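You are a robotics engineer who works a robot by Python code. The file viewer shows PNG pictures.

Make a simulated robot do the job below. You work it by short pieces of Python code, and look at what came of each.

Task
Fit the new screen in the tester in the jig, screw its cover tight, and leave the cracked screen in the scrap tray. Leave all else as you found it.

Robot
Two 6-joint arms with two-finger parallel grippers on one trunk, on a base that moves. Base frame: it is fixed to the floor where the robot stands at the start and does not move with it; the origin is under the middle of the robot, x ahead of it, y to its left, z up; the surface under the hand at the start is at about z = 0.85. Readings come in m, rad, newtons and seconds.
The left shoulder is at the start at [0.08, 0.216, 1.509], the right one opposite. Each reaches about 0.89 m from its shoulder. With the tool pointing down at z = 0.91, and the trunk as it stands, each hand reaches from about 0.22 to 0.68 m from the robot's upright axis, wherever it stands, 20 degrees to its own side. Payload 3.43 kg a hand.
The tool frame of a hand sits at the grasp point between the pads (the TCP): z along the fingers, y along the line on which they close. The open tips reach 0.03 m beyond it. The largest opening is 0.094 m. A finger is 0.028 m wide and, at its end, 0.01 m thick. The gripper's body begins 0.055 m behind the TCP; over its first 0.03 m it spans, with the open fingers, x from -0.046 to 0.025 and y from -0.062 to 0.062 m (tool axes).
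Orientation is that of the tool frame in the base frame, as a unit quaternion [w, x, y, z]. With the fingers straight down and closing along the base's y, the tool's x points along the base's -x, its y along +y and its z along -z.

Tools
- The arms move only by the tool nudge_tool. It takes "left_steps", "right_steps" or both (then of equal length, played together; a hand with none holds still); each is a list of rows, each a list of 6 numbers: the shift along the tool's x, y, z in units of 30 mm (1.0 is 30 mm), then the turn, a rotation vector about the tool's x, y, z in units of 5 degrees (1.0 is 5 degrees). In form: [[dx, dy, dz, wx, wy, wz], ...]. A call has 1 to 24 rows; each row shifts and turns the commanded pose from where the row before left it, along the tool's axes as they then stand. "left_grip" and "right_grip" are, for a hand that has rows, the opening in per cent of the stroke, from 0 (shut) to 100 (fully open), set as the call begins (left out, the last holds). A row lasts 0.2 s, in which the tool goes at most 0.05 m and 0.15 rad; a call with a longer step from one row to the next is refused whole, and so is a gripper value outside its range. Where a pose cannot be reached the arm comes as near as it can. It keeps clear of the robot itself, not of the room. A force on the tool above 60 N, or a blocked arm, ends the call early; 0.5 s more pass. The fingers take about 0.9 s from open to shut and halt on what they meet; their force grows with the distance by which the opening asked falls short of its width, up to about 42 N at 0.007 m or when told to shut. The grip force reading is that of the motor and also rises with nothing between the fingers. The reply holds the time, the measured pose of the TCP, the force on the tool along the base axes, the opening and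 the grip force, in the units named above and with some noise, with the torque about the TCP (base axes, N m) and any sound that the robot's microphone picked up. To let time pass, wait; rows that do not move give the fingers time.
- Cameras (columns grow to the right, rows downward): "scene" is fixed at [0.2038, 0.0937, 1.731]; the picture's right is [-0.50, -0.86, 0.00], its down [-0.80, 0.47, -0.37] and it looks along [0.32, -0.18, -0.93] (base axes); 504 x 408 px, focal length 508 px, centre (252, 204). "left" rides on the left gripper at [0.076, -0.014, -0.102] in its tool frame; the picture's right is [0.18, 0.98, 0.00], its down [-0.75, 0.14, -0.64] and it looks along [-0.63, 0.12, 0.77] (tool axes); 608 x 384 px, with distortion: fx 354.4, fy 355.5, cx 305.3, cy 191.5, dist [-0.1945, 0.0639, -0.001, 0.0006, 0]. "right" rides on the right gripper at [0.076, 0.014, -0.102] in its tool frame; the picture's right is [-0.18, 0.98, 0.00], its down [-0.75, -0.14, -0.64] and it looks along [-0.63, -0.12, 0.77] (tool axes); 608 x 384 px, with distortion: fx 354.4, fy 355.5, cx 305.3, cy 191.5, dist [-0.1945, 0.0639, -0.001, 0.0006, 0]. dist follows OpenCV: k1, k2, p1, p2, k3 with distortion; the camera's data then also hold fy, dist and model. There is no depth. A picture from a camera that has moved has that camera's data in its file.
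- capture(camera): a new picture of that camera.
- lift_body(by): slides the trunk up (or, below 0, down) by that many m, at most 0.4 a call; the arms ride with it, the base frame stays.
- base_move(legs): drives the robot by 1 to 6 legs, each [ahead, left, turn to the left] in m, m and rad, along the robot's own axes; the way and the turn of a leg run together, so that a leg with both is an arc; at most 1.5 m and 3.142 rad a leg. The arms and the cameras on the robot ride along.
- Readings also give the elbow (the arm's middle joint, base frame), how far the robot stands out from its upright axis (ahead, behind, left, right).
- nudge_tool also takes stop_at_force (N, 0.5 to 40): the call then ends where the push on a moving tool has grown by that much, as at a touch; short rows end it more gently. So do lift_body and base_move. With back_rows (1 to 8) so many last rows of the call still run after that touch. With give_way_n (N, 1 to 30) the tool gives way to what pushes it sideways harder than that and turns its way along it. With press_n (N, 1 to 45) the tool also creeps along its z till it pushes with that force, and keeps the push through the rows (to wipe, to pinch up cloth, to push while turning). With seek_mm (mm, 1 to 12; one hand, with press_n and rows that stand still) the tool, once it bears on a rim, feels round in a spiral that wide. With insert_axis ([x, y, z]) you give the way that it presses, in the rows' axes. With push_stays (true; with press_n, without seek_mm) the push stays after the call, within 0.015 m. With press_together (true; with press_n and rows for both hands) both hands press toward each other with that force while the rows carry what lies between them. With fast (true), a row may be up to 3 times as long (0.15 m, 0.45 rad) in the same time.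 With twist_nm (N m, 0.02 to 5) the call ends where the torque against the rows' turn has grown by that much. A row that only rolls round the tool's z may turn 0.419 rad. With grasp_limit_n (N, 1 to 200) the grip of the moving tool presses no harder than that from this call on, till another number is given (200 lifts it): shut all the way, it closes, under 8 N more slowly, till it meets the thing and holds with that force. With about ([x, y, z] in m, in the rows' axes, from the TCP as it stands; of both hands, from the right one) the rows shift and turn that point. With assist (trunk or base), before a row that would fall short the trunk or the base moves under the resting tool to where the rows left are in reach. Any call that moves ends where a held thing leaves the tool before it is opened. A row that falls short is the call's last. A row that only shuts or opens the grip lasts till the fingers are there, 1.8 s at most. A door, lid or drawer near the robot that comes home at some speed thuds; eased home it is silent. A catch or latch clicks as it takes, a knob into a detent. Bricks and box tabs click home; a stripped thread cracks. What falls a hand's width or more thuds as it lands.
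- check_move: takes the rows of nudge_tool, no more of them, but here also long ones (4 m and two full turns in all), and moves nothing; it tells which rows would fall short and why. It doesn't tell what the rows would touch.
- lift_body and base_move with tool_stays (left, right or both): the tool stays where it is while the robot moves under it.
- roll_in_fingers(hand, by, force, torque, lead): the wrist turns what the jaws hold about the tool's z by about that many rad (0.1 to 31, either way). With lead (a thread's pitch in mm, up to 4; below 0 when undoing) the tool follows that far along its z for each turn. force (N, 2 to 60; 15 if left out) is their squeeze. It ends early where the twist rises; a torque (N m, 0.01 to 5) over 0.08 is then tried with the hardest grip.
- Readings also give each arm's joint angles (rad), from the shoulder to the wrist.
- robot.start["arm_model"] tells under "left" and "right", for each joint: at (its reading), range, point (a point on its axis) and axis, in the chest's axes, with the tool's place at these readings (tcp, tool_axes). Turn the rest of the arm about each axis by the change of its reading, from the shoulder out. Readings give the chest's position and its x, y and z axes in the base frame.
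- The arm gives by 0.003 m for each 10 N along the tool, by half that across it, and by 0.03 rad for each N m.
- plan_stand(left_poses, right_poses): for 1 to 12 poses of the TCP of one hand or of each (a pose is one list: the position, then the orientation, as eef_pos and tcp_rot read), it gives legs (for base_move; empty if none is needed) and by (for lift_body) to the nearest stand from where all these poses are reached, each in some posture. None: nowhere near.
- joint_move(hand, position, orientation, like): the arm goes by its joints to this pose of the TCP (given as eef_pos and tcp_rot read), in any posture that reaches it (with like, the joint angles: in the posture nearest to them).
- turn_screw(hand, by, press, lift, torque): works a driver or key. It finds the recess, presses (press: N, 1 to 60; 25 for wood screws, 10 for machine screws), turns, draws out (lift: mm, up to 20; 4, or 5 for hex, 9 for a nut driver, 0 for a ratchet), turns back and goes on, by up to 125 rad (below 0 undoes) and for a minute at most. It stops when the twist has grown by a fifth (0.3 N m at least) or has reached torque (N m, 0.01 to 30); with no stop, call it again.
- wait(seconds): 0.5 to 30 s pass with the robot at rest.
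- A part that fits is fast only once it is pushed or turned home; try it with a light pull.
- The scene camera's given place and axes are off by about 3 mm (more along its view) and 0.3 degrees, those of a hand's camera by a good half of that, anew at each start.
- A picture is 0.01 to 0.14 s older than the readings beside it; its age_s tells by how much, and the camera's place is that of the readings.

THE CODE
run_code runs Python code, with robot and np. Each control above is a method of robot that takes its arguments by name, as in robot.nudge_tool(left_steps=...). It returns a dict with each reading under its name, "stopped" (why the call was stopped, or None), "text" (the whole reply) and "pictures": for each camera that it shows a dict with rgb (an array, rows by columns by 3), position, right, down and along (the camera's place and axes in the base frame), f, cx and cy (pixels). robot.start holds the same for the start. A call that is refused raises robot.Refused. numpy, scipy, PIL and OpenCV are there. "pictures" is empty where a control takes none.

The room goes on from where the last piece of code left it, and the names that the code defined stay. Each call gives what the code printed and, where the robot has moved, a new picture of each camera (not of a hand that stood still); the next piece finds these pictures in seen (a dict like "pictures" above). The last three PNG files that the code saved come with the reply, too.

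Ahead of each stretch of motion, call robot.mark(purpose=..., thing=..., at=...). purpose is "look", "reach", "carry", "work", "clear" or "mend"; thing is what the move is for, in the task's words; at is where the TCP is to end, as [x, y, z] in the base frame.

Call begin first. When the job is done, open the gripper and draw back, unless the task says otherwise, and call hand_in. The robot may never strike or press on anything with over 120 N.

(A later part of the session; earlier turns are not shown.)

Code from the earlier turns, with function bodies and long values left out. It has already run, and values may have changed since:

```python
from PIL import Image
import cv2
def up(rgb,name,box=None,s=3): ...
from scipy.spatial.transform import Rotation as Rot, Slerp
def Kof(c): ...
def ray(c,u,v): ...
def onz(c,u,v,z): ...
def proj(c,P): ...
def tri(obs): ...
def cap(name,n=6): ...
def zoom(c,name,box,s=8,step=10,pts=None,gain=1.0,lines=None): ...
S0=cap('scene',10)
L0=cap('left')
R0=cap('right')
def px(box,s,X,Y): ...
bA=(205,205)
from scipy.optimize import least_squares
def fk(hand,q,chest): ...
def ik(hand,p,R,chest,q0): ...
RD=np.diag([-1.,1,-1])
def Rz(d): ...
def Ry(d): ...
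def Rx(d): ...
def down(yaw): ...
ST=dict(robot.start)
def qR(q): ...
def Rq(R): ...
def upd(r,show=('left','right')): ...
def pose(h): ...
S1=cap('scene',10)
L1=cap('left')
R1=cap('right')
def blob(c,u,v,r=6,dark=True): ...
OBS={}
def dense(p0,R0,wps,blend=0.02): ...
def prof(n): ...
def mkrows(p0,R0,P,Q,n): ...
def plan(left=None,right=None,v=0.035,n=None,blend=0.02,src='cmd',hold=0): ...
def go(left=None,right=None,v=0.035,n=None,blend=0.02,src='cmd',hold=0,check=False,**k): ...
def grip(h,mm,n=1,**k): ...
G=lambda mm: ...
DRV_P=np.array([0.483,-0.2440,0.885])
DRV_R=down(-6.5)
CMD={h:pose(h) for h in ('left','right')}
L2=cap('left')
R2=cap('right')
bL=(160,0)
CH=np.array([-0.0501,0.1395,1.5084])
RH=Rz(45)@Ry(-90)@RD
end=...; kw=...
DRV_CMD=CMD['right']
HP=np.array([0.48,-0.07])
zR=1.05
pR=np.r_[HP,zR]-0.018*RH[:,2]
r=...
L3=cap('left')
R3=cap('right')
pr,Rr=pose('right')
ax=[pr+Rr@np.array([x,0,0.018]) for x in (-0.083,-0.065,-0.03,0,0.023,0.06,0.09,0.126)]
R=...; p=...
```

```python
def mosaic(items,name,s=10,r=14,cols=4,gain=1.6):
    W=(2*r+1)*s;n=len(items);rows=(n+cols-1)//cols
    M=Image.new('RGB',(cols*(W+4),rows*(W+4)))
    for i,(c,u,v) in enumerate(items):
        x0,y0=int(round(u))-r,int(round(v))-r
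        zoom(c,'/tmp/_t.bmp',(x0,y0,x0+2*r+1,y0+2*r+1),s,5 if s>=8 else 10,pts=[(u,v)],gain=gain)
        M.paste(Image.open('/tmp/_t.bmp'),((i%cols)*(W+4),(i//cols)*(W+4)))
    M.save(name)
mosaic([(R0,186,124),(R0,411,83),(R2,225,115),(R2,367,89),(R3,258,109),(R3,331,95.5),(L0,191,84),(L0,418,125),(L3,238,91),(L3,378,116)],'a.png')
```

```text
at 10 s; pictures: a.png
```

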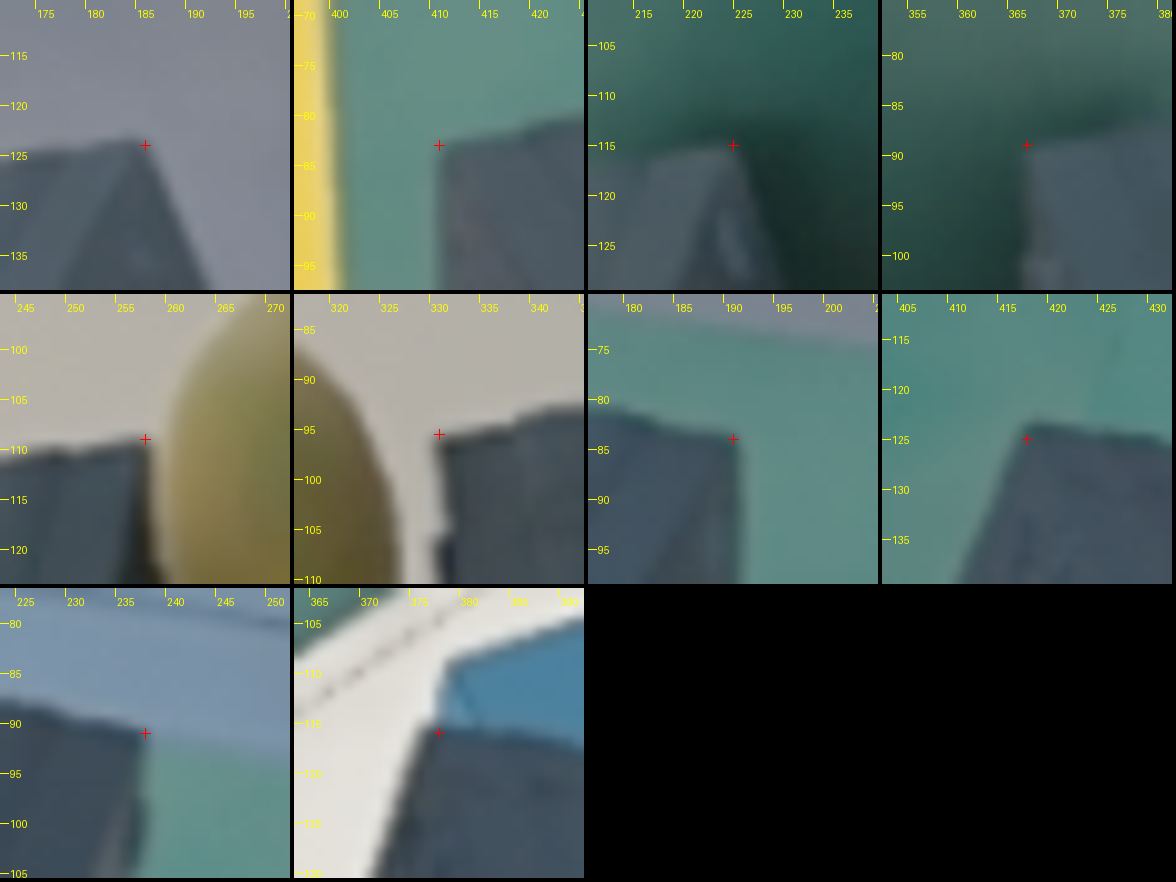

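```python
def camR(c):
    M=np.stack([c['right'],c['down'],c['along']],1);U,_,Vt=np.linalg.svd(M);return U@Vt
def withpose(c,p,R):
    d=dict(c);d['position']=p;d['right'],d['down'],d['along']=R[:,0],R[:,1],R[:,2];return d
def corr(c,x):
    R=camR(c);return withpose(c,c['position']+R@x[:3],R@Rot.from_rotvec(x[3:]).as_matrix())
def fproj(c,P):
    Q=(np.atleast_2d(P)-c['position'])@np.stack([c['right'],c['down'],c['along']],1)
    x,y=Q[:,0]/Q[:,2],Q[:,1]/Q[:,2]
    if 'dist' in c:
        k1,k2,p1,p2,_=c['dist'];r2=x*x+y*y;g=1+k1*r2+k2*r2*r2
        x,y=x*g+2*p1*x*y+p2*(r2+2*x*x),y*g+p1*(r2+2*y*y)+2*p2*x*y
    return np.stack([c['f']*x+c['cx'],c.get('fy',c['f'])*y+c['cy']],1)
def nominal(h):
    s=1 if h=='left' else -1
    rt=np.array([s*0.184,0.9829,0]);al=np.array([-0.631,s*0.1181,0.7668]);al/=np.linalg.norm(al);rt-=al*(rt@al);rt/=np.linalg.norm(rt)
    return withpose({k:v for k,v in L0.items() if k!='rgb'},np.array([0.0763,-s*0.0143,-0.1018]),np.stack([rt,np.cross(al,rt),al],1))
NOM={h:nominal(h) for h in ('left','right')}
V={}
def reg(n,c,kind,sig=1): c['name']=n;c['kind']=kind;c['sig']=sig;V[n]=c;return c
for n,c in dict(L0=L0,L1=L1,L2=L2,L3=L3).items(): reg(n,c,'left',2 if n=='L1' else 1)
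for n,c in dict(R0=R0,R1=R1,R2=R2,R3=R3).items(): reg(n,c,'right',2 if n=='R1' else 1)
reg('S0',S0,'scene',0.01);reg('S1',S1,'scene',0.01)
FT=[('right',.0939,-1,185.7,123.2),('right',.0939,1,410.8,82.9),('right',.0578,-1,224.7,115.0),('right',.0578,1,366.6,89.2),('right',.0283,-1,258.2,109.1),('right',.0283,1,330.4,95.7),
    ('left',.0939,-1,191.8,83.6),('left',.0939,1,417.3,123.3),('left',.0558,-1,238.3,91.0),('left',.0558,1,376.4,115.1)]
# SIFT tracks
sift=cv2.SIFT_create(contrastThreshold=0.02);FEAT={}
def feats(n):
    if n not in FEAT:
        c=V[n];g=cv2.cvtColor(c['rgb'],cv2.COLOR_RGB2GRAY);g=cv2.resize(g,None,fx=2,fy=2,interpolation=cv2.INTER_CUBIC)
        k,d=sift.detectAndCompute(g,None);FEAT[n]=((np.array([x.pt for x in k])-0.25+.5)/2-.5,d)
    return FEAT[n]
PAIRS={}
def match(a,b):
    if (a,b) in PAIRS: return PAIRS[a,b]
    (pa,da),(pb,db)=feats(a),feats(b);out=[];used=set()
    for m,n2 in cv2.BFMatcher().knnMatch(da,db,k=2):
        if m.distance<0.75*n2.distance:
            key=tuple(np.round(pa[m.queryIdx]/3))
            if key in used: continue
            o=[(V[a],*pa[m.queryIdx]),(V[b],*pb[m.trainIdx])]
            try: P,e=tri(o)
            except: continue
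            if max(e)<0.005 and 0.8<P[2]<1.25 and 0.25<P[0]<0.95 and min(np.linalg.norm(P-x[0]['position']) for x in o)>0.15: out.append(o);used.add(key)
    PAIRS[a,b]=out;return out
import itertools,time
def BA(verbose=True,maxpair=25):
    names=list(V);tracks=[(o,0.6) for o in OBS.values()]
    for a,b in itertools.combinations([n for n in names if n!='S0'],2):
        m=match(a,b)
        if len(m)>=4:
            idx=np.linspace(0,len(m)-1,min(maxpair,len(m))).astype(int);tracks+=[(m[i],0.8) for i in idx]
    vi=np.array([names.index(c['name']) for o,s in tracks for c,u,v in o]);ti=np.array([i for i,(o,s) in enumerate(tracks) for _ in o])
    sg=np.array([s for o,s in tracks for _ in o])
    dc=np.array([camR(c).T@ray(c,u,v)[1] for o,s in tracks for c,u,v in o]);ff=np.array([V[n]['f'] for n in names])[vi]
    kinds={'left':0,'right':1,'scene':2}
    def res(x,ret=False):
        M=x[:18].reshape(3,6);a,zt,dw=x[18:21];N=x[21:].reshape(-1,6)
        cs=[corr(V[n],M[kinds[V[n]['kind']]]+N[i]) for i,n in enumerate(names)]
        O=np.array([c['position'] for c in cs])[vi];D=np.einsum('nij,nj->ni',np.array([np.stack([c['right'],c['down'],c['along']],1) for c in cs])[vi],dc)
        Mx=np.eye(3)-D[:,:,None]*D[:,None,:];w=np.ones(len(vi))
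        for it in range(2):
            A=np.zeros((len(tracks),3,3));b=np.zeros((len(tracks),3))
            np.add.at(A,ti,Mx*(w**2)[:,None,None]);np.add.at(b,ti,np.einsum('nij,nj->ni',Mx,O)*(w**2)[:,None])
            P=np.linalg.solve(A,b[:,:,None])[:,:,0];w=ff/np.linalg.norm(P[ti]-O,axis=1)/sg
        e=np.einsum('nij,nj->ni',Mx,P[ti]-O)*w[:,None];en=np.linalg.norm(e,axis=1)+1e-9
        e=e*(np.sqrt(np.log1p(en**2))/en)[:,None]
        ft=np.concatenate([(fproj(corr(NOM[h],M[kinds[h]]),np.array([a,s*(wd/2+dw),zt]))[0]-[u,v])/0.4 for h,wd,s,u,v in FT])
        pri=np.r_[(M/np.array([[.0017]*3+[.003]*3]*2+[[.003,.003,.006]+[.005]*3])).ravel(),(a-.008)/.005,(zt-.03)/.001,dw/.001,
                  (N/np.array([[.0004*V[n]['sig']]*3+[.0012*V[n]['sig']]*3 for n in names])).ravel()]
        if ret: return P,en*sg,ft*0.4,cs
        return np.r_[e.ravel(),ft,pri]
    x0=np.zeros(21+6*len(names));x0[18:20]=.008,.03
    s=least_squares(res,x0,x_scale=1e-3,max_nfev=30);x=s.x
    P,en,ft,cs=res(x,True)
    global MC,PT,VC
    MC={k:x[6*i:6*i+6] for k,i in kinds.items()};PT=dict(zip(OBS,P));VC=dict(zip(names,cs))
    if verbose:
        sd=np.sqrt(np.diag(np.linalg.inv(s.jac.T@s.jac)))
        print('tracks',len(tracks),'median px',np.median(en),'finger',x[18:21],np.round(ft,1))
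        for k,i in kinds.items(): print(k,np.round(MC[k]*1000,1),'+-',np.round(sd[6*i:6*i+6]*1000,1))
        for i,n in enumerate(names): print(n,np.round(x[21+6*i:27+6*i]*1000,1))
OBS['holeR']+=[(L2,*blob(L2,319.5,170.5,4)),(L3,*blob(L3,349.7,37,5))]
OBS['holeL']+=[(L2,*blob(L2,346.5,154,4)),(L3,*blob(L3,376.7,20,5))]
bb=(440,110)
OBS['scrFL']+=[(R2,*px(bb,7,887,710))];OBS['scrNL']+=[(R2,*px(bb,7,998,408))];OBS['scrNR']+=[(R2,*px(bb,7,147,543))];OBS['labNL']+=[(R2,*px(bb,7,934,215))]
t=time.time();BA();print(time.time()-t)
for k,p in PT.items(): print(k,p)
```

```text
tracks 491 median px 0.12512709485316365 finger [0.0131 0.0306 0.001 ] [-0.2 -0.1  0.2  0.2 -0.2  0.1  0.1  0.6 -0.1 -0.5  0.1 -0.   0.2  0.4  0.3 -0.1  0.1 -0.1 -0.4 -0.2]
left [ 1.4  0.9 -0.2 -0.5 -1.3 -4.1] +- [0.3 0.7 0.5 1.5 1.6 1.2]
right [2.  1.4 0.3 2.4 0.6 3.8] +- [0.3 0.7 0.5 2.1 2.  1.1]
scene [-0.3 -2.1  7.3 -0.5  2.4 -0.7] +- [1.8 2.2 1.6 2.4 2.  1.4]
L0 [-0.3  0.6  0.  -1.8 -1.  -0.4]
L1 [-0.3  0.1 -0.2  0.5 -1.4 -0.6]
L2 [-0.2 -0.2 -0.   0.5 -0.2 -0.2]
L3 [ 0.2 -0.2 -0.2  0.8  0.6  0.4]
R0 [-0.1 -0.1  0.1  0.2 -0.2 -0.1]
R1 [ 0.1 -0.4  0.2  0.6  0.1 -1.8]
R2 [-0.1 -0.1  0.1  0.1 -0.3 -0. ]
R3 [ 0.3 -0.  -0.   0.3  0.8  0.3]
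S0 [-0. -0.  0.  0. -0.  0.]
S1 [ 0.  0.  0. -0.  0. -0.]
3.9802165031433105
holeR [ 0.5397 -0.0541  0.8665]
holeL [ 0.5396 -0.0182  0.8666]
matFR [ 0.5739 -0.1897  0.8539]
matFL [0.5736 0.0086 0.8523]
matNL [0.5083 0.0082 0.8519]
matNR [ 0.5082 -0.1897  0.8523]
labNL [ 0.5282 -0.1135  0.8531]
scrFL [ 0.5572 -0.1224  0.8715]
scrFR [ 0.551  -0.1815  0.872 ]
scrNR [ 0.5241 -0.1785  0.8711]
scrNL [ 0.5299 -0.1196  0.8714]
hang [ 0.549  -0.2511  0.883 ]
covFL [ 0.4455 -0.0014  0.9069]
covFR [ 0.4473 -0.0902  0.9042]
covNR [ 0.3918 -0.0899  0.9044]
covNL [ 0.3915 -0.0014  0.905 ]
scwL [ 0.4192 -0.0078  0.9098]
scwR [ 0.4195 -0.0841  0.9081]
jigFL [0.4686 0.0189 0.8554]
jigNR [ 0.3533 -0.1122  0.8567]
at 10 s; pictures: none, as the robot has not moved
```

```python
def tcp_of(c,h):
    R=camR(c)@camR(NOM[h]).T;return c['position']-R@NOM[h]['position'],R
def cc(c,h=None): return corr(c,MC[h or c['kind']])
def plane(c,a,b):
    o,d1=ray(c,*a);_,d2=ray(c,*b);n=np.cross(d1,d2);n/=np.linalg.norm(n);return n,n@o
n1,d1=plane(cc(R3),(268,0),(288.3,90));n2,d2=plane(cc(L3),(314,42),(305.8,97))
pr,Rr=tcp_of(R3,'right');pl,Rl=tcp_of(L3,'left');print(pr,pl,pose('right')[0],pose('left')[0])
for h,(p,R) in (('left',(pl,Rl)),('right',(pr,Rr))):
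    a,b,_=fk(h,ST[h+'_joint angles'],np.zeros(3));C=np.array(ST['chest axes']).T
    print(h,C@a+ST['chest position'],np.degrees(Rot.from_matrix(C@b@R.T).as_rotvec()),np.degrees(Rot.from_matrix(R@CMD[h][1].T).as_rotvec()))
AX=[]
for z in (0.93,1.0,1.05,1.10,1.13):
    P=np.linalg.solve(np.array([n1,n2,[0,0,1]]),[d1,d2,z]);AX.append(P);print(P,Rr.T@(P-pr),Rl.T@(P-pl),fproj(cc(L3),P),fproj(cc(R3),P))
```

```text
[ 0.467  -0.0835  1.0504] [ 0.4782 -0.072   1.1797] [ 0.4659 -0.0839  1.0495] [ 0.4783 -0.0716  1.1804]
left [ 0.4774 -0.0711  1.1805] [-0.0055 -0.0237 -0.0051] [-0.5666 -0.0439 -0.1916]
right [ 0.4656 -0.0828  1.0506] [-0.0164 -0.0338  0.1434] [ 0.0235 -0.16   -0.3701]
[ 0.4861 -0.0648  0.93  ] [0.1204 0.0001 0.0265] [0.0014 0.0123 0.2496] [[318.0494  15.1671]] [[ 193.0344 -337.9397]]
[ 0.4834 -0.0673  1.    ] [0.0504 0.0001 0.0229] [0.001  0.0081 0.1796] [[315.0884  34.7672]] [[271.1255  13.8339]]
[ 0.4814 -0.0691  1.05  ] [0.0004 0.0001 0.0204] [0.0007 0.0051 0.1297] [[312.0468  55.0185]] [[299.8128 141.2384]]
[ 0.4795 -0.071   1.1   ] [-0.0496  0.      0.0178] [0.0004 0.0021 0.0797] [[307.6673  84.3946]] [[319.8189 230.6597]]
[ 0.4783 -0.072   1.13  ] [-0.0796  0.      0.0163] [0.0002 0.0004 0.0497] [[303.9967 109.2196]] [[328.666  270.3608]]
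at 10 s; pictures: none, as the robot has not moved
```

```python
axd=AX[0]-AX[-1];axd/=np.linalg.norm(axd)
pg=pr+Rr@np.array([-0.051,0.0,0.0204-0.051*0.051])
xL=Rr[:,1]-axd*(Rr[:,1]@axd);xL/=np.linalg.norm(xL)
RLg=np.stack([xL,np.cross(axd,xL),axd],1)
print(pg,RLg)
CMD['left']=((pl+pose('left')[0])/2,Rl)
robot.mark(purpose='reach',thing='screwdriver',at=pg.tolist())
r=go(left=[(pg-0.065*axd,RLg),(pg,RLg)],v=0.022)
L4=cap('left');R4=cap('right')
pr4,Rr4=tcp_of(R4,'right');pl4,Rl4=tcp_of(L4,'left')
for x in (-0.08,0,0.12): print(Rl4.T@(pr4+Rr4@np.array([x,0,0.0204+0.051*x])-pl4))
```

```text
[ 0.4795 -0.071   1.1014] [[-0.7025  0.7106  0.0385]
 [ 0.7116  0.7016  0.0363]
 [-0.0012  0.0529 -0.9986]]
t 11.2 stopped: None
  left [0.479, -0.0709, 1.1017] rot [  2.94  -0.94 -45.17] F [-0.3, -0.1, 0.1] T [0.04, 0.0, -0.01] w 0.0558 g 0.1 q [-0.777, 0.86, 0.0, 0.846, -0.054, -1.709, -0.019]
  > left joints allow a turn about the tool's z of: [2.967, -2.967]
  err left [-0.5  0.1  0.3] [0.2  0.25 0.2 ]
[-0.0012 -0.0007 -0.0274]
[-0.0014 -0.0008  0.0527]
[-0.0018 -0.001   0.1729]
at 11 s; pictures: scene, right, left
```

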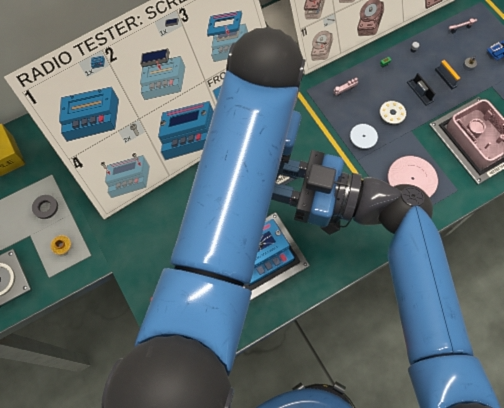

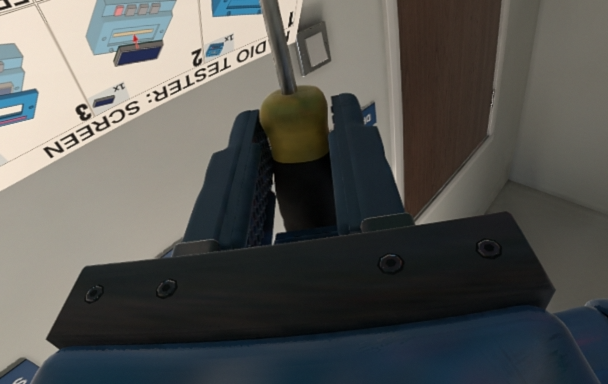

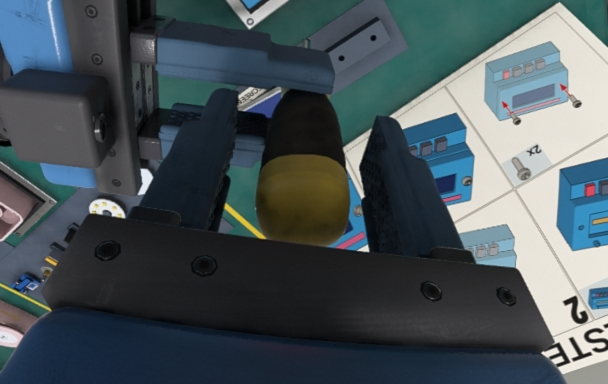

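```python
p,R=CMD['left']
r=go(left=[(p+R@[-0.0007,-0.0004,0],R)],n=1,hold=4,left_grip=0)
print(ST['right_force'],ST['right_wrist_torque'])
L5=cap('left');R5=cap('right')
HAND_L=tcp_of(L5,'left');HAND_R=tcp_of(R5,'right');HAND_M=(pose('left'),pose('right'));HAND_C=(CMD['left'],CMD['right'])
if 0.024<r['left_gripper_width']<0.038 and r['left_finger_force']>30:
    VIEW=(np.array([0.40,-0.175,0.975]),Rz(78)@Ry(-35)@RD)
    robot.mark(purpose='clear',thing='screwdriver',at=VIEW[0].tolist())
    grip('right',52,2)
    p,R=CMD['right']
    a=dict(right=[(p-0.065*R[:,2],R),VIEW],blend=0.03)
    e=go(**a,check=True)
    q=ST['right_joint angles']
    for p,R in e['right']:
        q,_,m=ik('right',p,R,CH,q);print(p,np.round(q,2),round(m,2))
    r=go(**a)
```

```text
t 13.0 stopped: None
  left [0.4794, -0.071, 1.1015] rot [  2.94  -1.06 -44.81] F [1.6, -1.9, -0.3] T [0.02, -0.04, 0.16] w 0.0304 g 41.6 q [-0.778, 0.866, 0.0, 0.834, -0.056, -1.702, -0.012]
  > left_mean force: [1.3, -0.66, -0.17]
  > right_mean force: [-1.47, 0.47, 1.05]
  > left joints allow a turn about the tool's z of: [2.967, -2.967]
  err left [-0.3  0.8  0.1] [0.15 0.14 0.56]
[-1.6, 0.5, 1.6] [-0.05, -0.05, -0.16]
t 14.2 stopped: None
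  right [0.4654, -0.0839, 1.0498] rot [ 34.83 -85.    34.96] F [-0.1, 0.1, -1.1] T [0.0, 0.0, -0.03] w 0.0525 g 0.1 q [0.482, -0.044, 0.0, 1.429, 1.628, -1.267, -1.766]
  > left_mean force: [0.83, -0.62, 0.07]
  > right_mean force: [-0.66, 0.73, 0.55]
  > right joints allow a turn about the tool's z of: [4.712, -1.222]
14 rows; every row is in reach
[ 0.4595 -0.0905  1.05  ] [ 0.51 -0.04  0.    1.43  1.62 -1.3  -1.76] 0.71
[ 0.4439 -0.1061  1.05  ] [ 0.58 -0.06  0.    1.44  1.61 -1.37 -1.76] 0.64
[ 0.4247 -0.1258  1.0485] [ 0.66 -0.07  0.    1.46  1.57 -1.46 -1.75] 0.55
[ 0.4191 -0.1334  1.0422] [ 0.69 -0.05  0.    1.47  1.48 -1.52 -1.74] 0.49
[ 0.417  -0.1381  1.0348] [ 0.7  -0.02  0.    1.48  1.38 -1.57 -1.73] 0.44
[ 0.4149 -0.1427  1.0273] [ 0.7  -0.    0.    1.5   1.28 -1.61 -1.72] 0.4
[ 0.4127 -0.1473  1.0198] [ 0.69  0.02  0.    1.5   1.18 -1.65 -1.72] 0.35
[ 0.4106 -0.1519  1.0124] [ 0.68  0.05  0.    1.51  1.08 -1.69 -1.73] 0.31
[ 0.4085 -0.1565  1.0049] [ 0.66  0.07  0.    1.52  0.99 -1.73 -1.74] 0.28
[ 0.4064 -0.1612  0.9974] [ 0.64  0.09  0.    1.52  0.89 -1.76 -1.75] 0.25
[ 0.4042 -0.1658  0.9899] [ 0.61  0.11  0.    1.52  0.79 -1.79 -1.77] 0.22
[ 0.4021 -0.1704  0.9825] [ 0.59  0.12  0.    1.52  0.69 -1.81 -1.79] 0.2
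[ 0.4007 -0.1735  0.9775] [ 0.56  0.14  0.    1.51  0.63 -1.83 -1.8 ] 0.18
[ 0.4   -0.175  0.975] [ 0.55  0.14  0.    1.51  0.59 -1.83 -1.81] 0.18
t 17.5 stopped: None
  right [0.3994, -0.1755, 0.9738] rot [ 23.73 -29.63  75.21] F [0.1, 0.4, 0.0] T [0.0, -0.01, -0.01] w 0.0525 g 0.0 q [0.559, 0.133, 0.0, 1.518, 0.597, -1.831, -1.812]
  > right joints allow a turn about the tool's z of: [4.712, -1.047]
  err right [-0.6 -0.5 -1.2] [ 0.15 -0.16 -0.21]
at 17 s; pictures: scene, right, left
```

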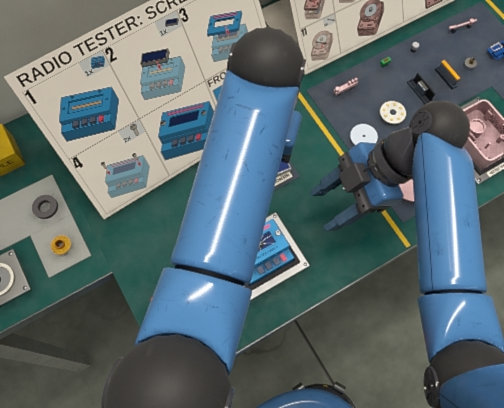

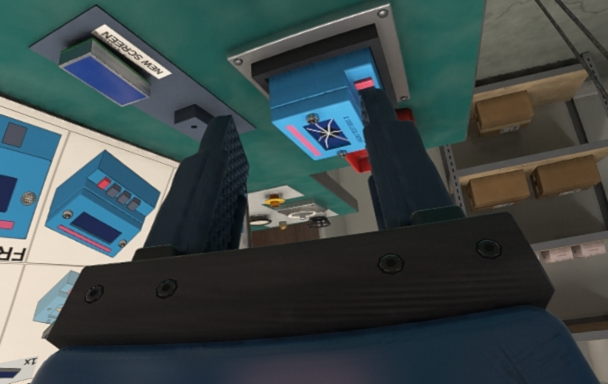

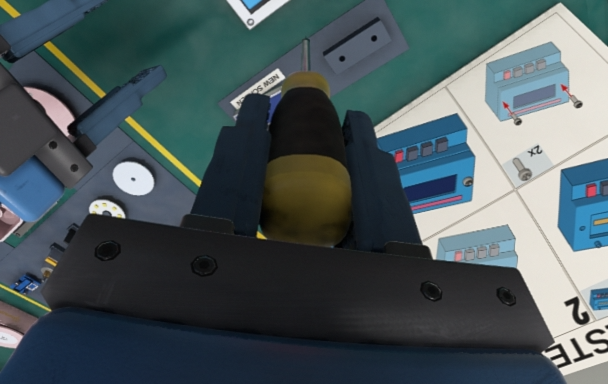

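```python
L6=reg('L6',cap('left'),'left');R6=reg('R6',cap('right'),'right')
zoom(R6,'a.png',(220,0,420,170),6,10,pts=fproj(cc(R6),np.array([PT[k] for k in ['covFL','covFR','covNR','covNL','scwL','scwR','jigFL','jigNR']])),gain=1.3)
zoom(L6,'b.png',(280,20,340,90),12,10,pts=fproj(corr(NOM['left'],MC['left']),np.array([[0,0,0.177],[0,0,0.14]])),gain=1.5)
zoom(R6,'c.png',(20,0,240,150),5,10,gain=1.3)
```

```text
at 17 s; pictures: a.png, b.png, c.png
```

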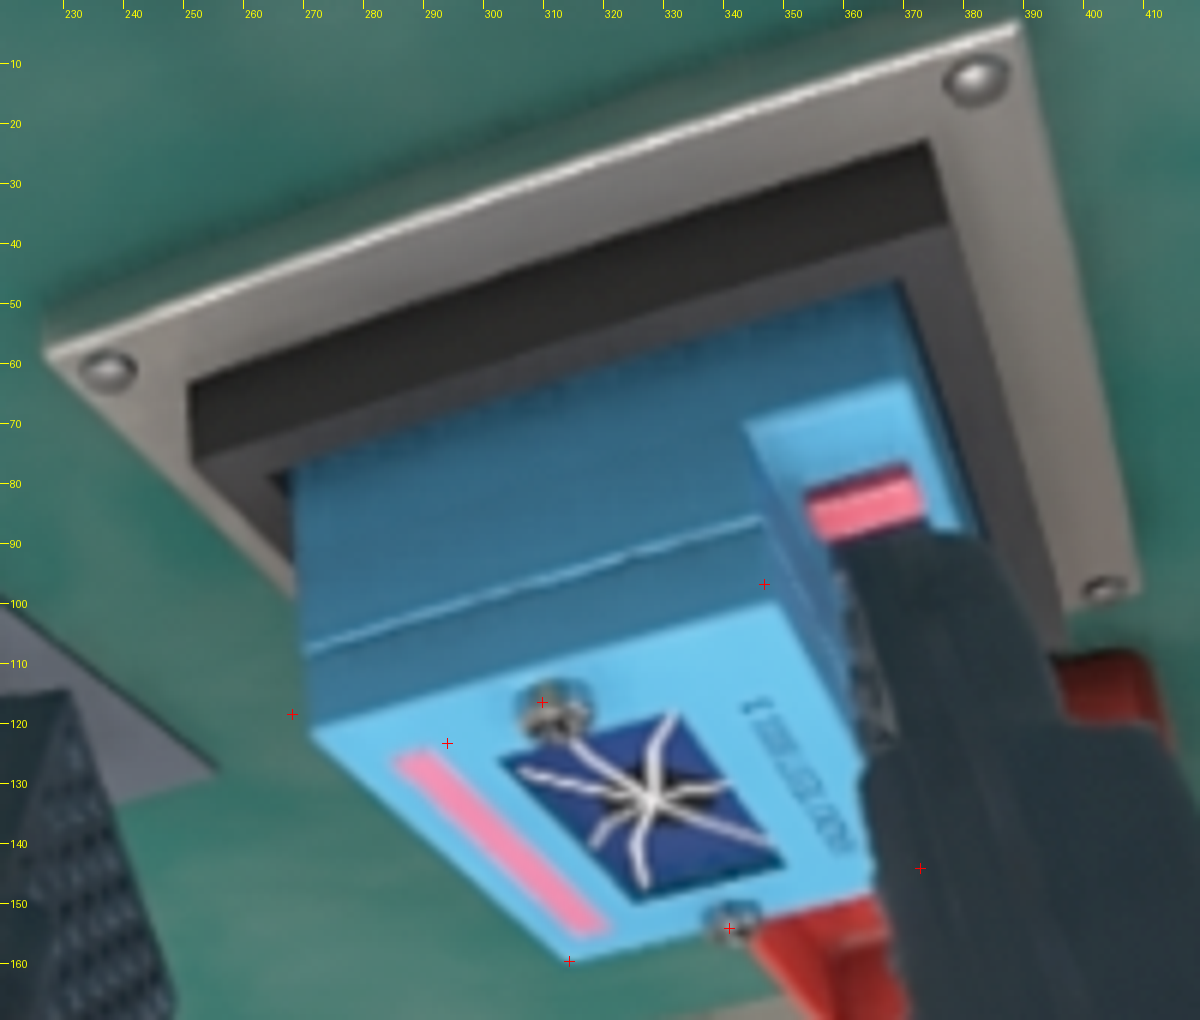

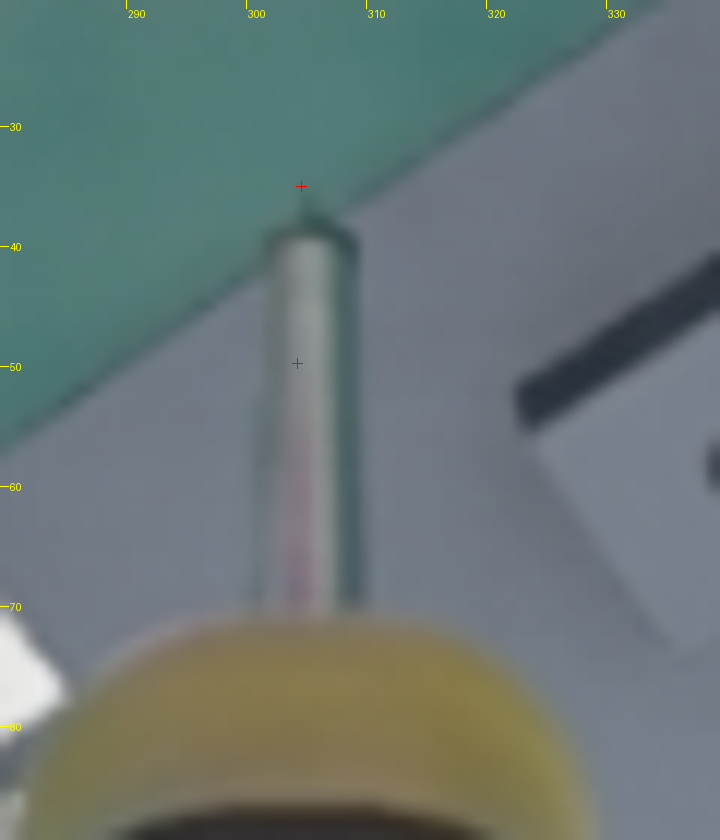

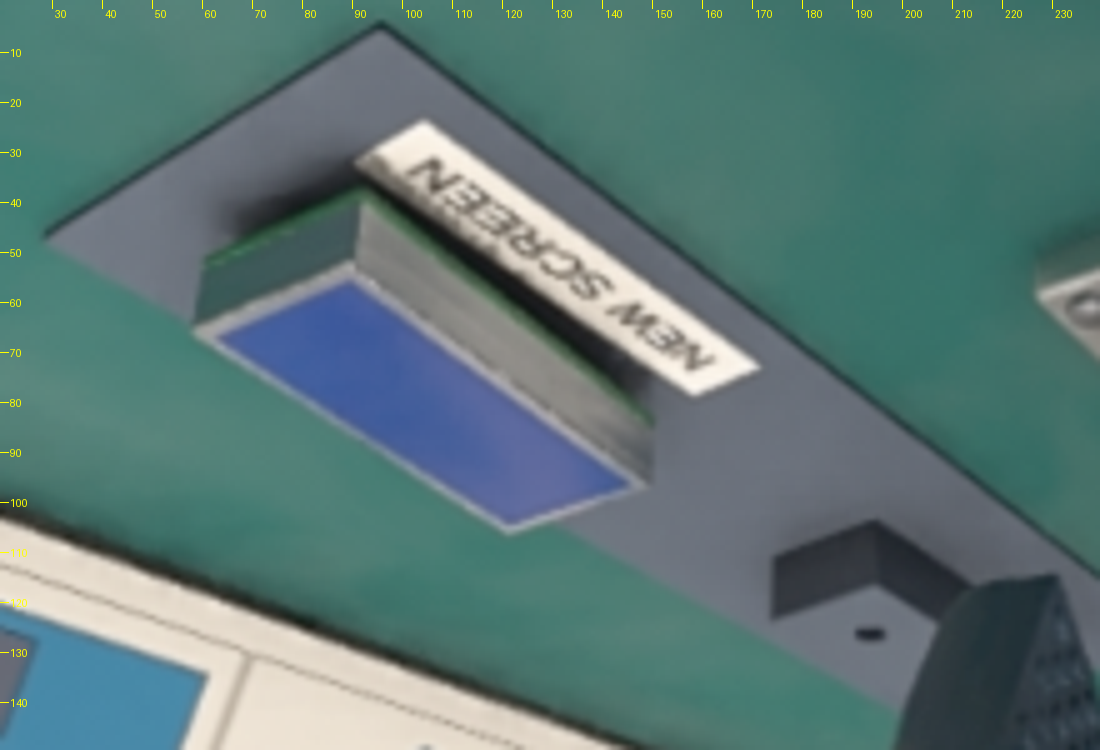

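```python
b6=(220,0);b7=(20,0)
OBS['covFR'].append((R6,*px(b6,6,308,735)));OBS['covNR'].append((R6,*px(b6,6,777,602)));OBS['covFL'].append((R6,*px(b6,6,567,966)))
OBS['scwR'].append((R6,*px(b6,6,556,724)));OBS['scwL'].append((R6,*px(b6,6,734,932)))
OBS['jigNR'].append((R6,*px(b6,6,1022,27)))
OBS['jigFR']=[(R6,*px(b6,6,41,353)),(S0,*px(bA,10,706,72))]
OBS['star']=[(R6,*px(b6,6,654,800)),(L2,*px(bL,6,563,582)),(S0,*px(bA,10,530,396))]
OBS['winFR']=[(R6,*px(b6,6,497,759)),(L2,*px(bL,6,466,743)),(S0,*px(bA,10,642,259))]
OBS['winNL']=[(R6,*px(b6,6,788,867)),(L2,*px(bL,6,658,424)),(S0,*px(bA,10,436,525))]
OBS['winFL']=[(R6,*px(b6,6,635,905)),(L2,*px(bL,6,754,550)),(S0,*px(bA,10,364,412))]
OBS['winNR']=[(R6,*px(b6,6,679,709)),(L2,*px(bL,6,365,632)),(S0,*px(bA,10,712,371))]
OBS['matNR'].append((R6,*px(b7,5,382,26)));OBS['matFR'].append((R6,*px(b7,5,43,239)))
OBS['scrFR'].append((R6,*px(b7,5,191,331)));OBS['scrFL'].append((R6,*px(b7,5,510,535)));OBS['scrNL'].append((R6,*px(b7,5,655,486)));OBS['scrNR'].append((R6,*px(b7,5,351,262)))
OBS['labNL'].append((R6,*px(b7,5,693,397)));OBS['holeR'].append((R6,*blob(R6,*px(b7,5,870,634),4)))
OBS['holeR'].append((L6,*blob(L6,342,58,5)));OBS['holeL'].append((L6,*blob(L6,374,39,5)))
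BA()
for k,p in PT.items(): print(k,p)
```

```text
tracks 839 median px 0.12480718853673262 finger [0.0136 0.0307 0.001 ] [-0.2 -0.1  0.1  0.2 -0.2  0.1  0.1  0.6 -0.1 -0.5  0.1 -0.   0.3  0.4  0.3 -0.2  0.1 -0.1 -0.4 -0.3]
left [ 1.5  0.5 -0.6 -0.3 -1.2 -3.6] +- [0.3 0.6 0.5 1.4 1.4 1.1]
right [ 1.9  1.3 -0.   4.7  1.   4. ] +- [0.3 0.6 0.4 1.7 1.6 1. ]
scene [-1.1 -2.   7.4 -1.3  3.1 -0.4] +- [1.7 2.  1.5 2.2 1.9 1.2]
L0 [-0.2  0.6  0.  -1.8 -0.7 -0.2]
L1 [-0.3  0.3  0.1  0.8 -0.5 -0.2]
L2 [-0.3 -0.2 -0.   0.8 -0.6 -0.6]
L3 [ 0.1 -0.3 -0.1  1.2  0.3  0. ]
R0 [-0.  -0.1  0.2  0.2 -0.   0.1]
R1 [ 0.5 -0.4  0.4  0.3 -0.2 -1.4]
R2 [ 0.1 -0.1 -0.1  0.1  0.3 -0. ]
R3 [0.4 0.1 0.2 0.1 1.2 0.2]
S0 [-0. -0.  0.  0. -0.  0.]
S1 [ 0.  0.  0. -0.  0. -0.]
L6 [-0.2  0.4 -0.1 -1.1 -0.3  0.6]
R6 [-0.2 -0.5 -0.1  1.2 -0.5  0.1]
holeR [ 0.539  -0.0536  0.8665]
holeL [ 0.5389 -0.0178  0.8665]
matFR [ 0.5733 -0.1896  0.853 ]
matFL [0.5729 0.009  0.8522]
matNL [0.5078 0.0085 0.8513]
matNR [ 0.5076 -0.1893  0.8517]
labNL [ 0.5275 -0.1131  0.8533]
scrFL [ 0.5563 -0.122   0.8718]
scrFR [ 0.5502 -0.1811  0.8718]
scrNR [ 0.5232 -0.1781  0.8713]
scrNL [ 0.529  -0.1192  0.8717]
hang [ 0.5482 -0.2507  0.8826]
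covFL [ 0.4458 -0.0014  0.9054]
covFR [ 0.4463 -0.0894  0.905 ]
covNR [ 0.391  -0.0893  0.9047]
covNL [ 0.3906 -0.0007  0.9064]
scwL [ 0.4188 -0.0077  0.9087]
scwR [ 0.4187 -0.0834  0.9088]
jigFL [0.4676 0.0194 0.8561]
jigNR [ 0.3521 -0.1107  0.859 ]
jigFR [ 0.4671 -0.1107  0.8578]
star [ 0.4188 -0.0445  0.9027]
winFR [ 0.4299 -0.0723  0.9055]
winNL [ 0.4074 -0.0183  0.9051]
winFL [ 0.43   -0.0182  0.9053]
winNR [ 0.4072 -0.0726  0.9054]
at 17 s; pictures: none, as the robot has not moved
```

```python
SCR={'R':np.array([0.4187,-0.0833,0.9088]),'L':np.array([0.4187,-0.0076,0.9088])}
TIP=np.array([-0.0005,0.0007,0.177]);RL=down(-45)
def best(h,c=None):
    p1,R1_=pose(h);a,b,_=fk(h,ST[h+'_joint angles'],np.zeros(3));C=np.array(ST['chest axes']).T
    c=c or robot.capture(camera=h)['pictures'][h];p2,R2_=tcp_of(c,h)
    U,_,Vt=np.linalg.svd(R1_+R2_+C@b)
    return (p1+p2+C@a+ST['chest position'])/3,U@Vt
print(best('left'),CMD['left'])
CMD['left']=((best('left')[0]+CMD['left'][0])/2,best('left')[1])
pt=SCR['R']+[0,0,0.010]-RL@TIP
robot.mark(purpose='reach',thing='right cover screw',at=pt.tolist())
r=go(left=[(pt+[0.01,0,0.007],RL),(pt,RL)],v=0.02,blend=0.01)
L7=cap('left');R7=cap('right');L7['kind']='left';R7['kind']='right'
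p,R=best('left');print(p,np.degrees(Rot.from_matrix(R@RL.T).as_rotvec()))
pts=np.array([p+R@TIP,SCR['R'],SCR['R']+[0,0,0.005],SCR['R']+[0,0,0.03]])
zoom(R7,'a.png',(280,100,350,180),12,10,pts=fproj(cc(R7),pts),gain=1.2)
zoom(L7,'b.png',(275,5,335,75),12,10,pts=fproj(cc(L7),pts),gain=1.2)
```

```text
(array([ 0.4792, -0.0709,  1.1012]), array([[-0.7059,  0.7075,  0.0349],
       [ 0.7083,  0.7047,  0.0405],
       [ 0.0041,  0.0533, -0.9986]])) (array([ 0.4797, -0.0718,  1.1014]), array([[-0.7025,  0.7106,  0.0385],
       [ 0.7116,  0.7016,  0.0363],
       [-0.0012,  0.0529, -0.9986]]))
t 19.0 stopped: None
  left [0.4174, -0.0827, 1.0948] rot [  0.    -0.24 -45.28] F [-0.1, 1.1, -0.6] T [0.03, 0.01, -0.02] w 0.0303 g 42.0 q [-0.848, 0.716, 0.0, 1.101, -0.002, -1.813, 0.058]
  > left joints allow a turn about the tool's z of: [2.967, -2.793]
  err left [-0.5  0.7 -1. ] [-0.09 -0.21 -0.28]
[ 0.4167 -0.0826  1.0955] [-0.08   -0.2127 -0.2255]
at 19 s; pictures: scene, left, a.png, b.png
```

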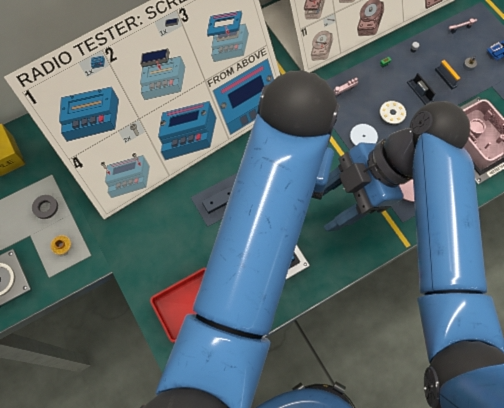

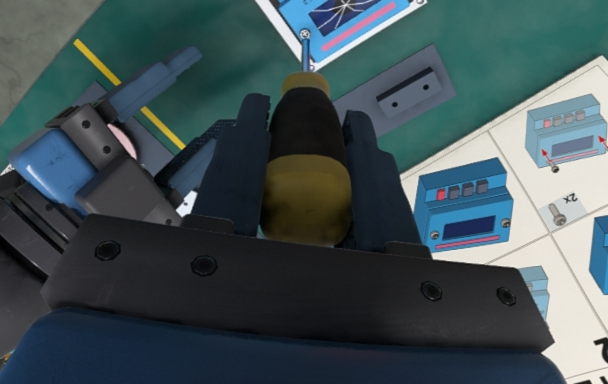

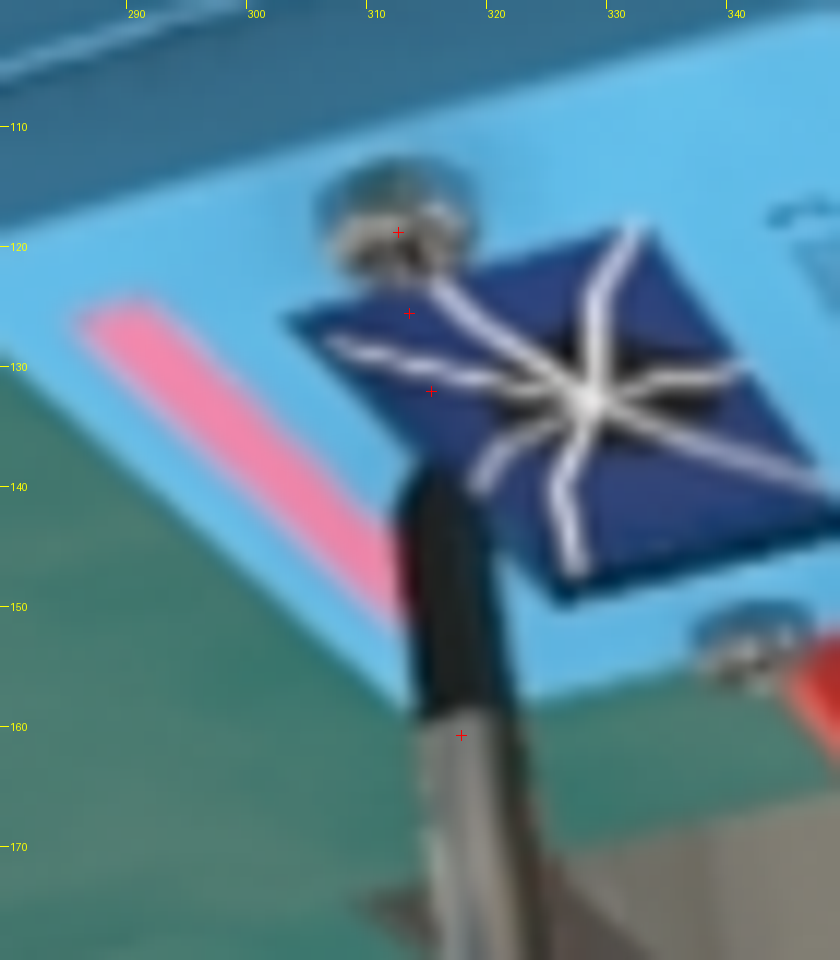

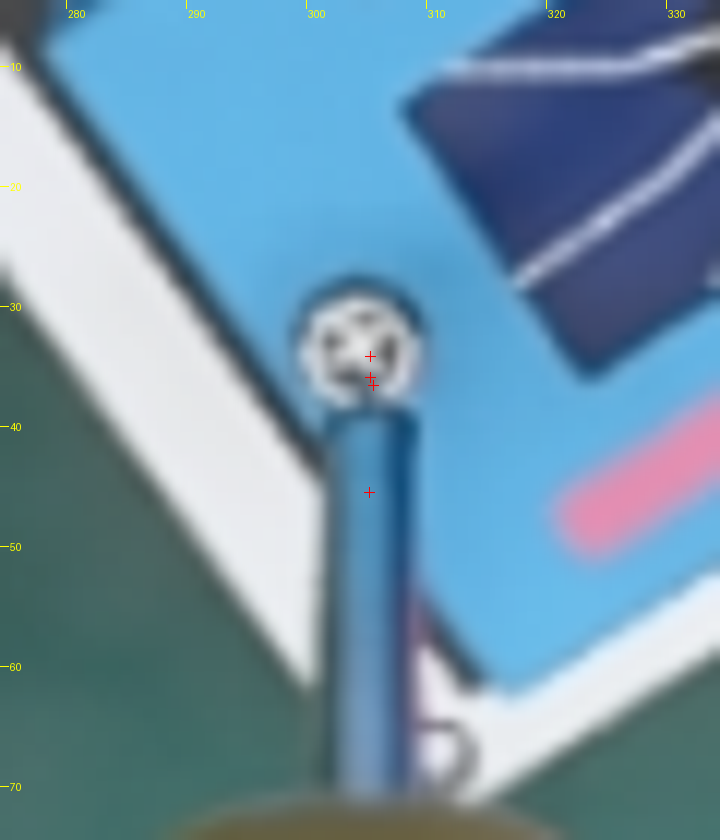

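```python
tp,_=tri([(cc(R7),315.7,137.3),(cc(L7),305.3,36.6)]);sp,_=tri([(cc(R7),312.8,120.7),(cc(L7),304.4,33.7)])
p,R=best('left');print(tp,sp,tp-sp,R.T@(tp-p))
TIP=R.T@(tp-p)
d=sp+[0,0,0.006]-tp
pt=CMD['left'][0]+d
r=go(left=[(pt,RL)],n=2)
ABOVE_R=CMD['left']
print(best('left')[0]+best('left')[1]@TIP-sp)
robot.mark(purpose='work',thing='right cover screw',at=pt.tolist())
r=upd(robot.turn_screw(hand='left',by=-25,press=10,lift=4,torque=3.0),('left',))
def look2(bx=(280,100,350,180)):
    global Lc,Rc
    Lc=cap('left');Rc=cap('right');Lc['kind']='left';Rc['kind']='right'
    p,R=best('left');print('tip',p+R@TIP)
    zoom(Rc,'a.png',bx,12,10,pts=fproj(cc(Rc),p+R@TIP),gain=1.2)
    zoom(Lc,'b.png',(275,5,335,75),12,10,pts=fproj(cc(Lc),p+R@TIP),gain=1.2)
look2()
```

```text
[ 0.4179 -0.0825  0.9219] [ 0.4182 -0.0836  0.9102] [-0.0003  0.0011  0.0117] [-0.0001  0.0006  0.1736]
t 19.9 stopped: None
  left [0.4175, -0.0841, 1.0895] rot [  0.    -0.24 -45.28] F [-0.6, 0.3, -0.7] T [0.01, 0.01, -0.02] w 0.0303 g 41.8 q [-0.848, 0.717, 0.0, 1.077, -0.002, -1.791, 0.059]
  > left joints allow a turn about the tool's z of: [2.967, -2.793]
  err left [-0.7  0.5 -0.6] [-0.09 -0.21 -0.28]
[0.0003 0.0003 0.0056]
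t 80.1 stopped: None
  left [0.4184, -0.0827, 1.086] rot [-0.12  0.24 68.97] F [-0.5, 0.0, -1.5] T [0.03, 0.02, -0.01] w 0.0304 g 42.5 q [-0.845, 0.714, 0.0, 1.077, 0.003, -1.789, 2.051]
  > turned: -14.312
tip [ 0.417  -0.0826  0.9128]
at 80 s; pictures: scene, left, a.png, b.png
```

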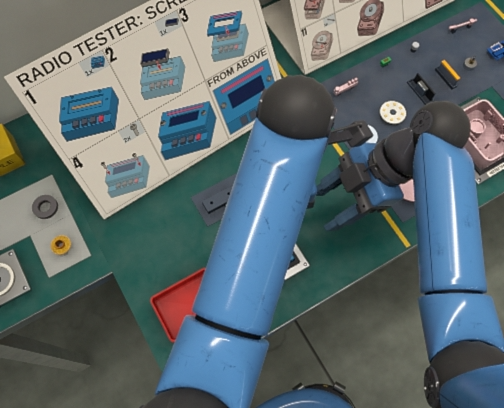

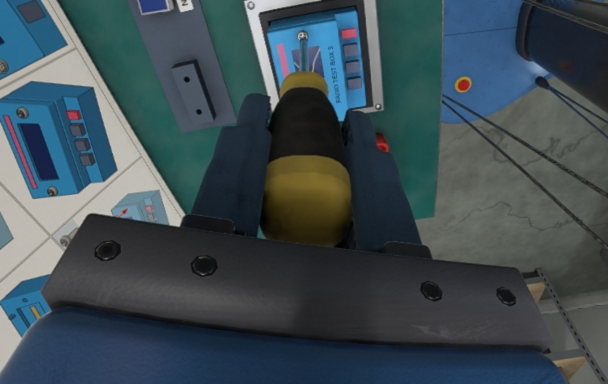

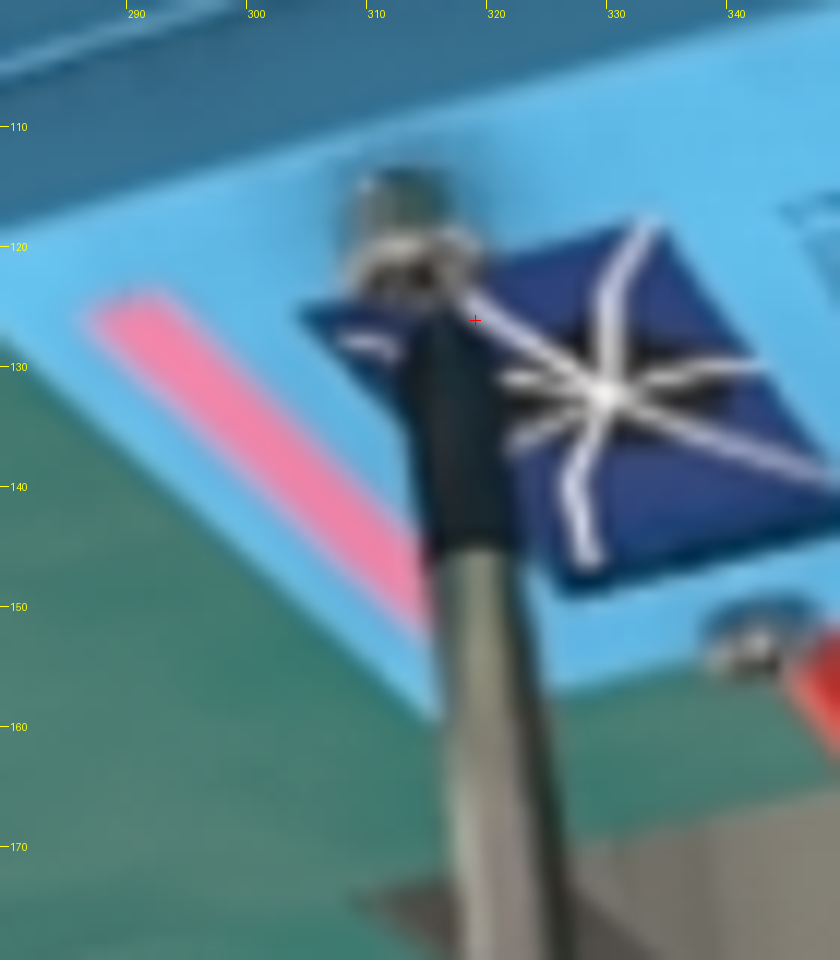

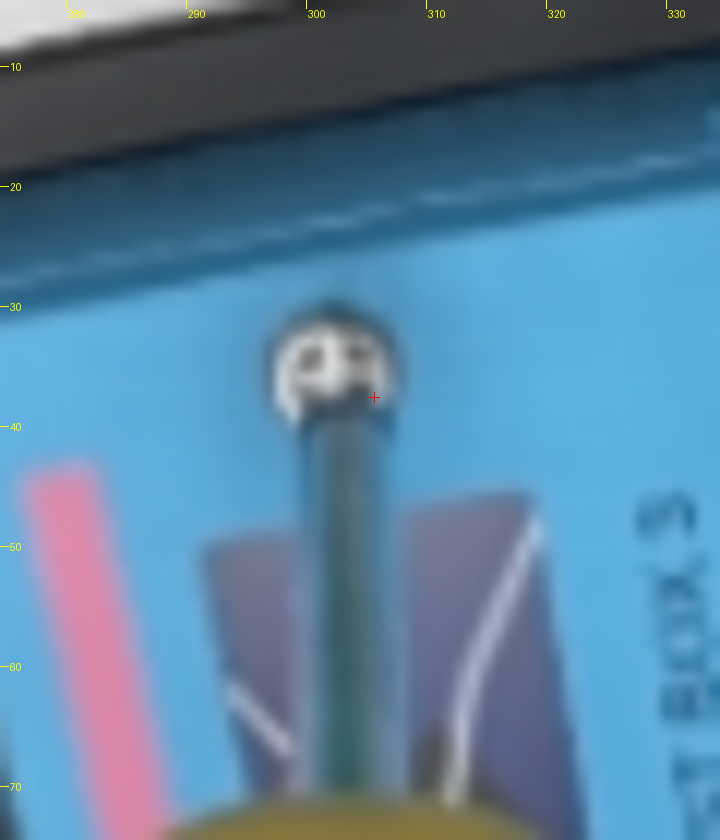

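```python
reg('L8',Lc,'left')
TIP=np.array([0.0,-0.0009,0.1736])
CMD['left']=best('left');p,R=CMD['left']
SCR={'R':np.array([0.4184,-0.0835,0.910]),'L':np.array([0.4184,-0.0077,0.910])}
pt=SCR['L']+[0,0,0.007]-RL@TIP
robot.mark(purpose='reach',thing='left cover screw',at=pt.tolist())
r=go(left=[(p+[0,0,0.010],down(60)),(pt+[0,0,0.006],down(-35)),(pt,RL)],v=0.04,blend=0.02)
def look2(bx=(280,100,350,180),ex=[]):
    global Lc,Rc
    Lc=cap('left');Rc=cap('right');Lc['kind']='left';Rc['kind']='right'
    p,R=best('left');print('tip',p+R@TIP);pts=np.array([p+R@TIP]+ex)
    print(fproj(cc(Rc),pts),fproj(cc(Lc),pts))
    zoom(Rc,'a.png',bx,12,10,pts=fproj(cc(Rc),pts),gain=1.2)
    zoom(Lc,'b.png',(275,5,335,75),12,10,pts=fproj(cc(Lc),pts),gain=1.2)
look2((310,130,380,210),[SCR['L'],SCR['L']+[0,0,0.03]])
```

```text
t 83.8 stopped: None
  left [0.42, -0.0061, 1.0907] rot [ -0.24   0.   -45.03] F [-0.7, -0.1, -1.4] T [0.01, -0.05, 0.03] w 0.0304 g 41.7 q [-0.749, 0.548, 0.0, 1.386, 0.003, -1.93, -0.037]
  > left joints allow a turn about the tool's z of: [2.967, -2.967]
  err left [1.  1.  0.1] [-0.21  0.09 -0.03]
tip [ 0.4183 -0.0082  0.9176]
[[346.3348 164.8465]
 [345.1151 156.8052]
 [350.0008 190.2349]] [[304.4577  36.9442]
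 [305.1346  34.0529]
 [304.8507  45.5187]]
at 84 s; pictures: scene, left, a.png, b.png
```

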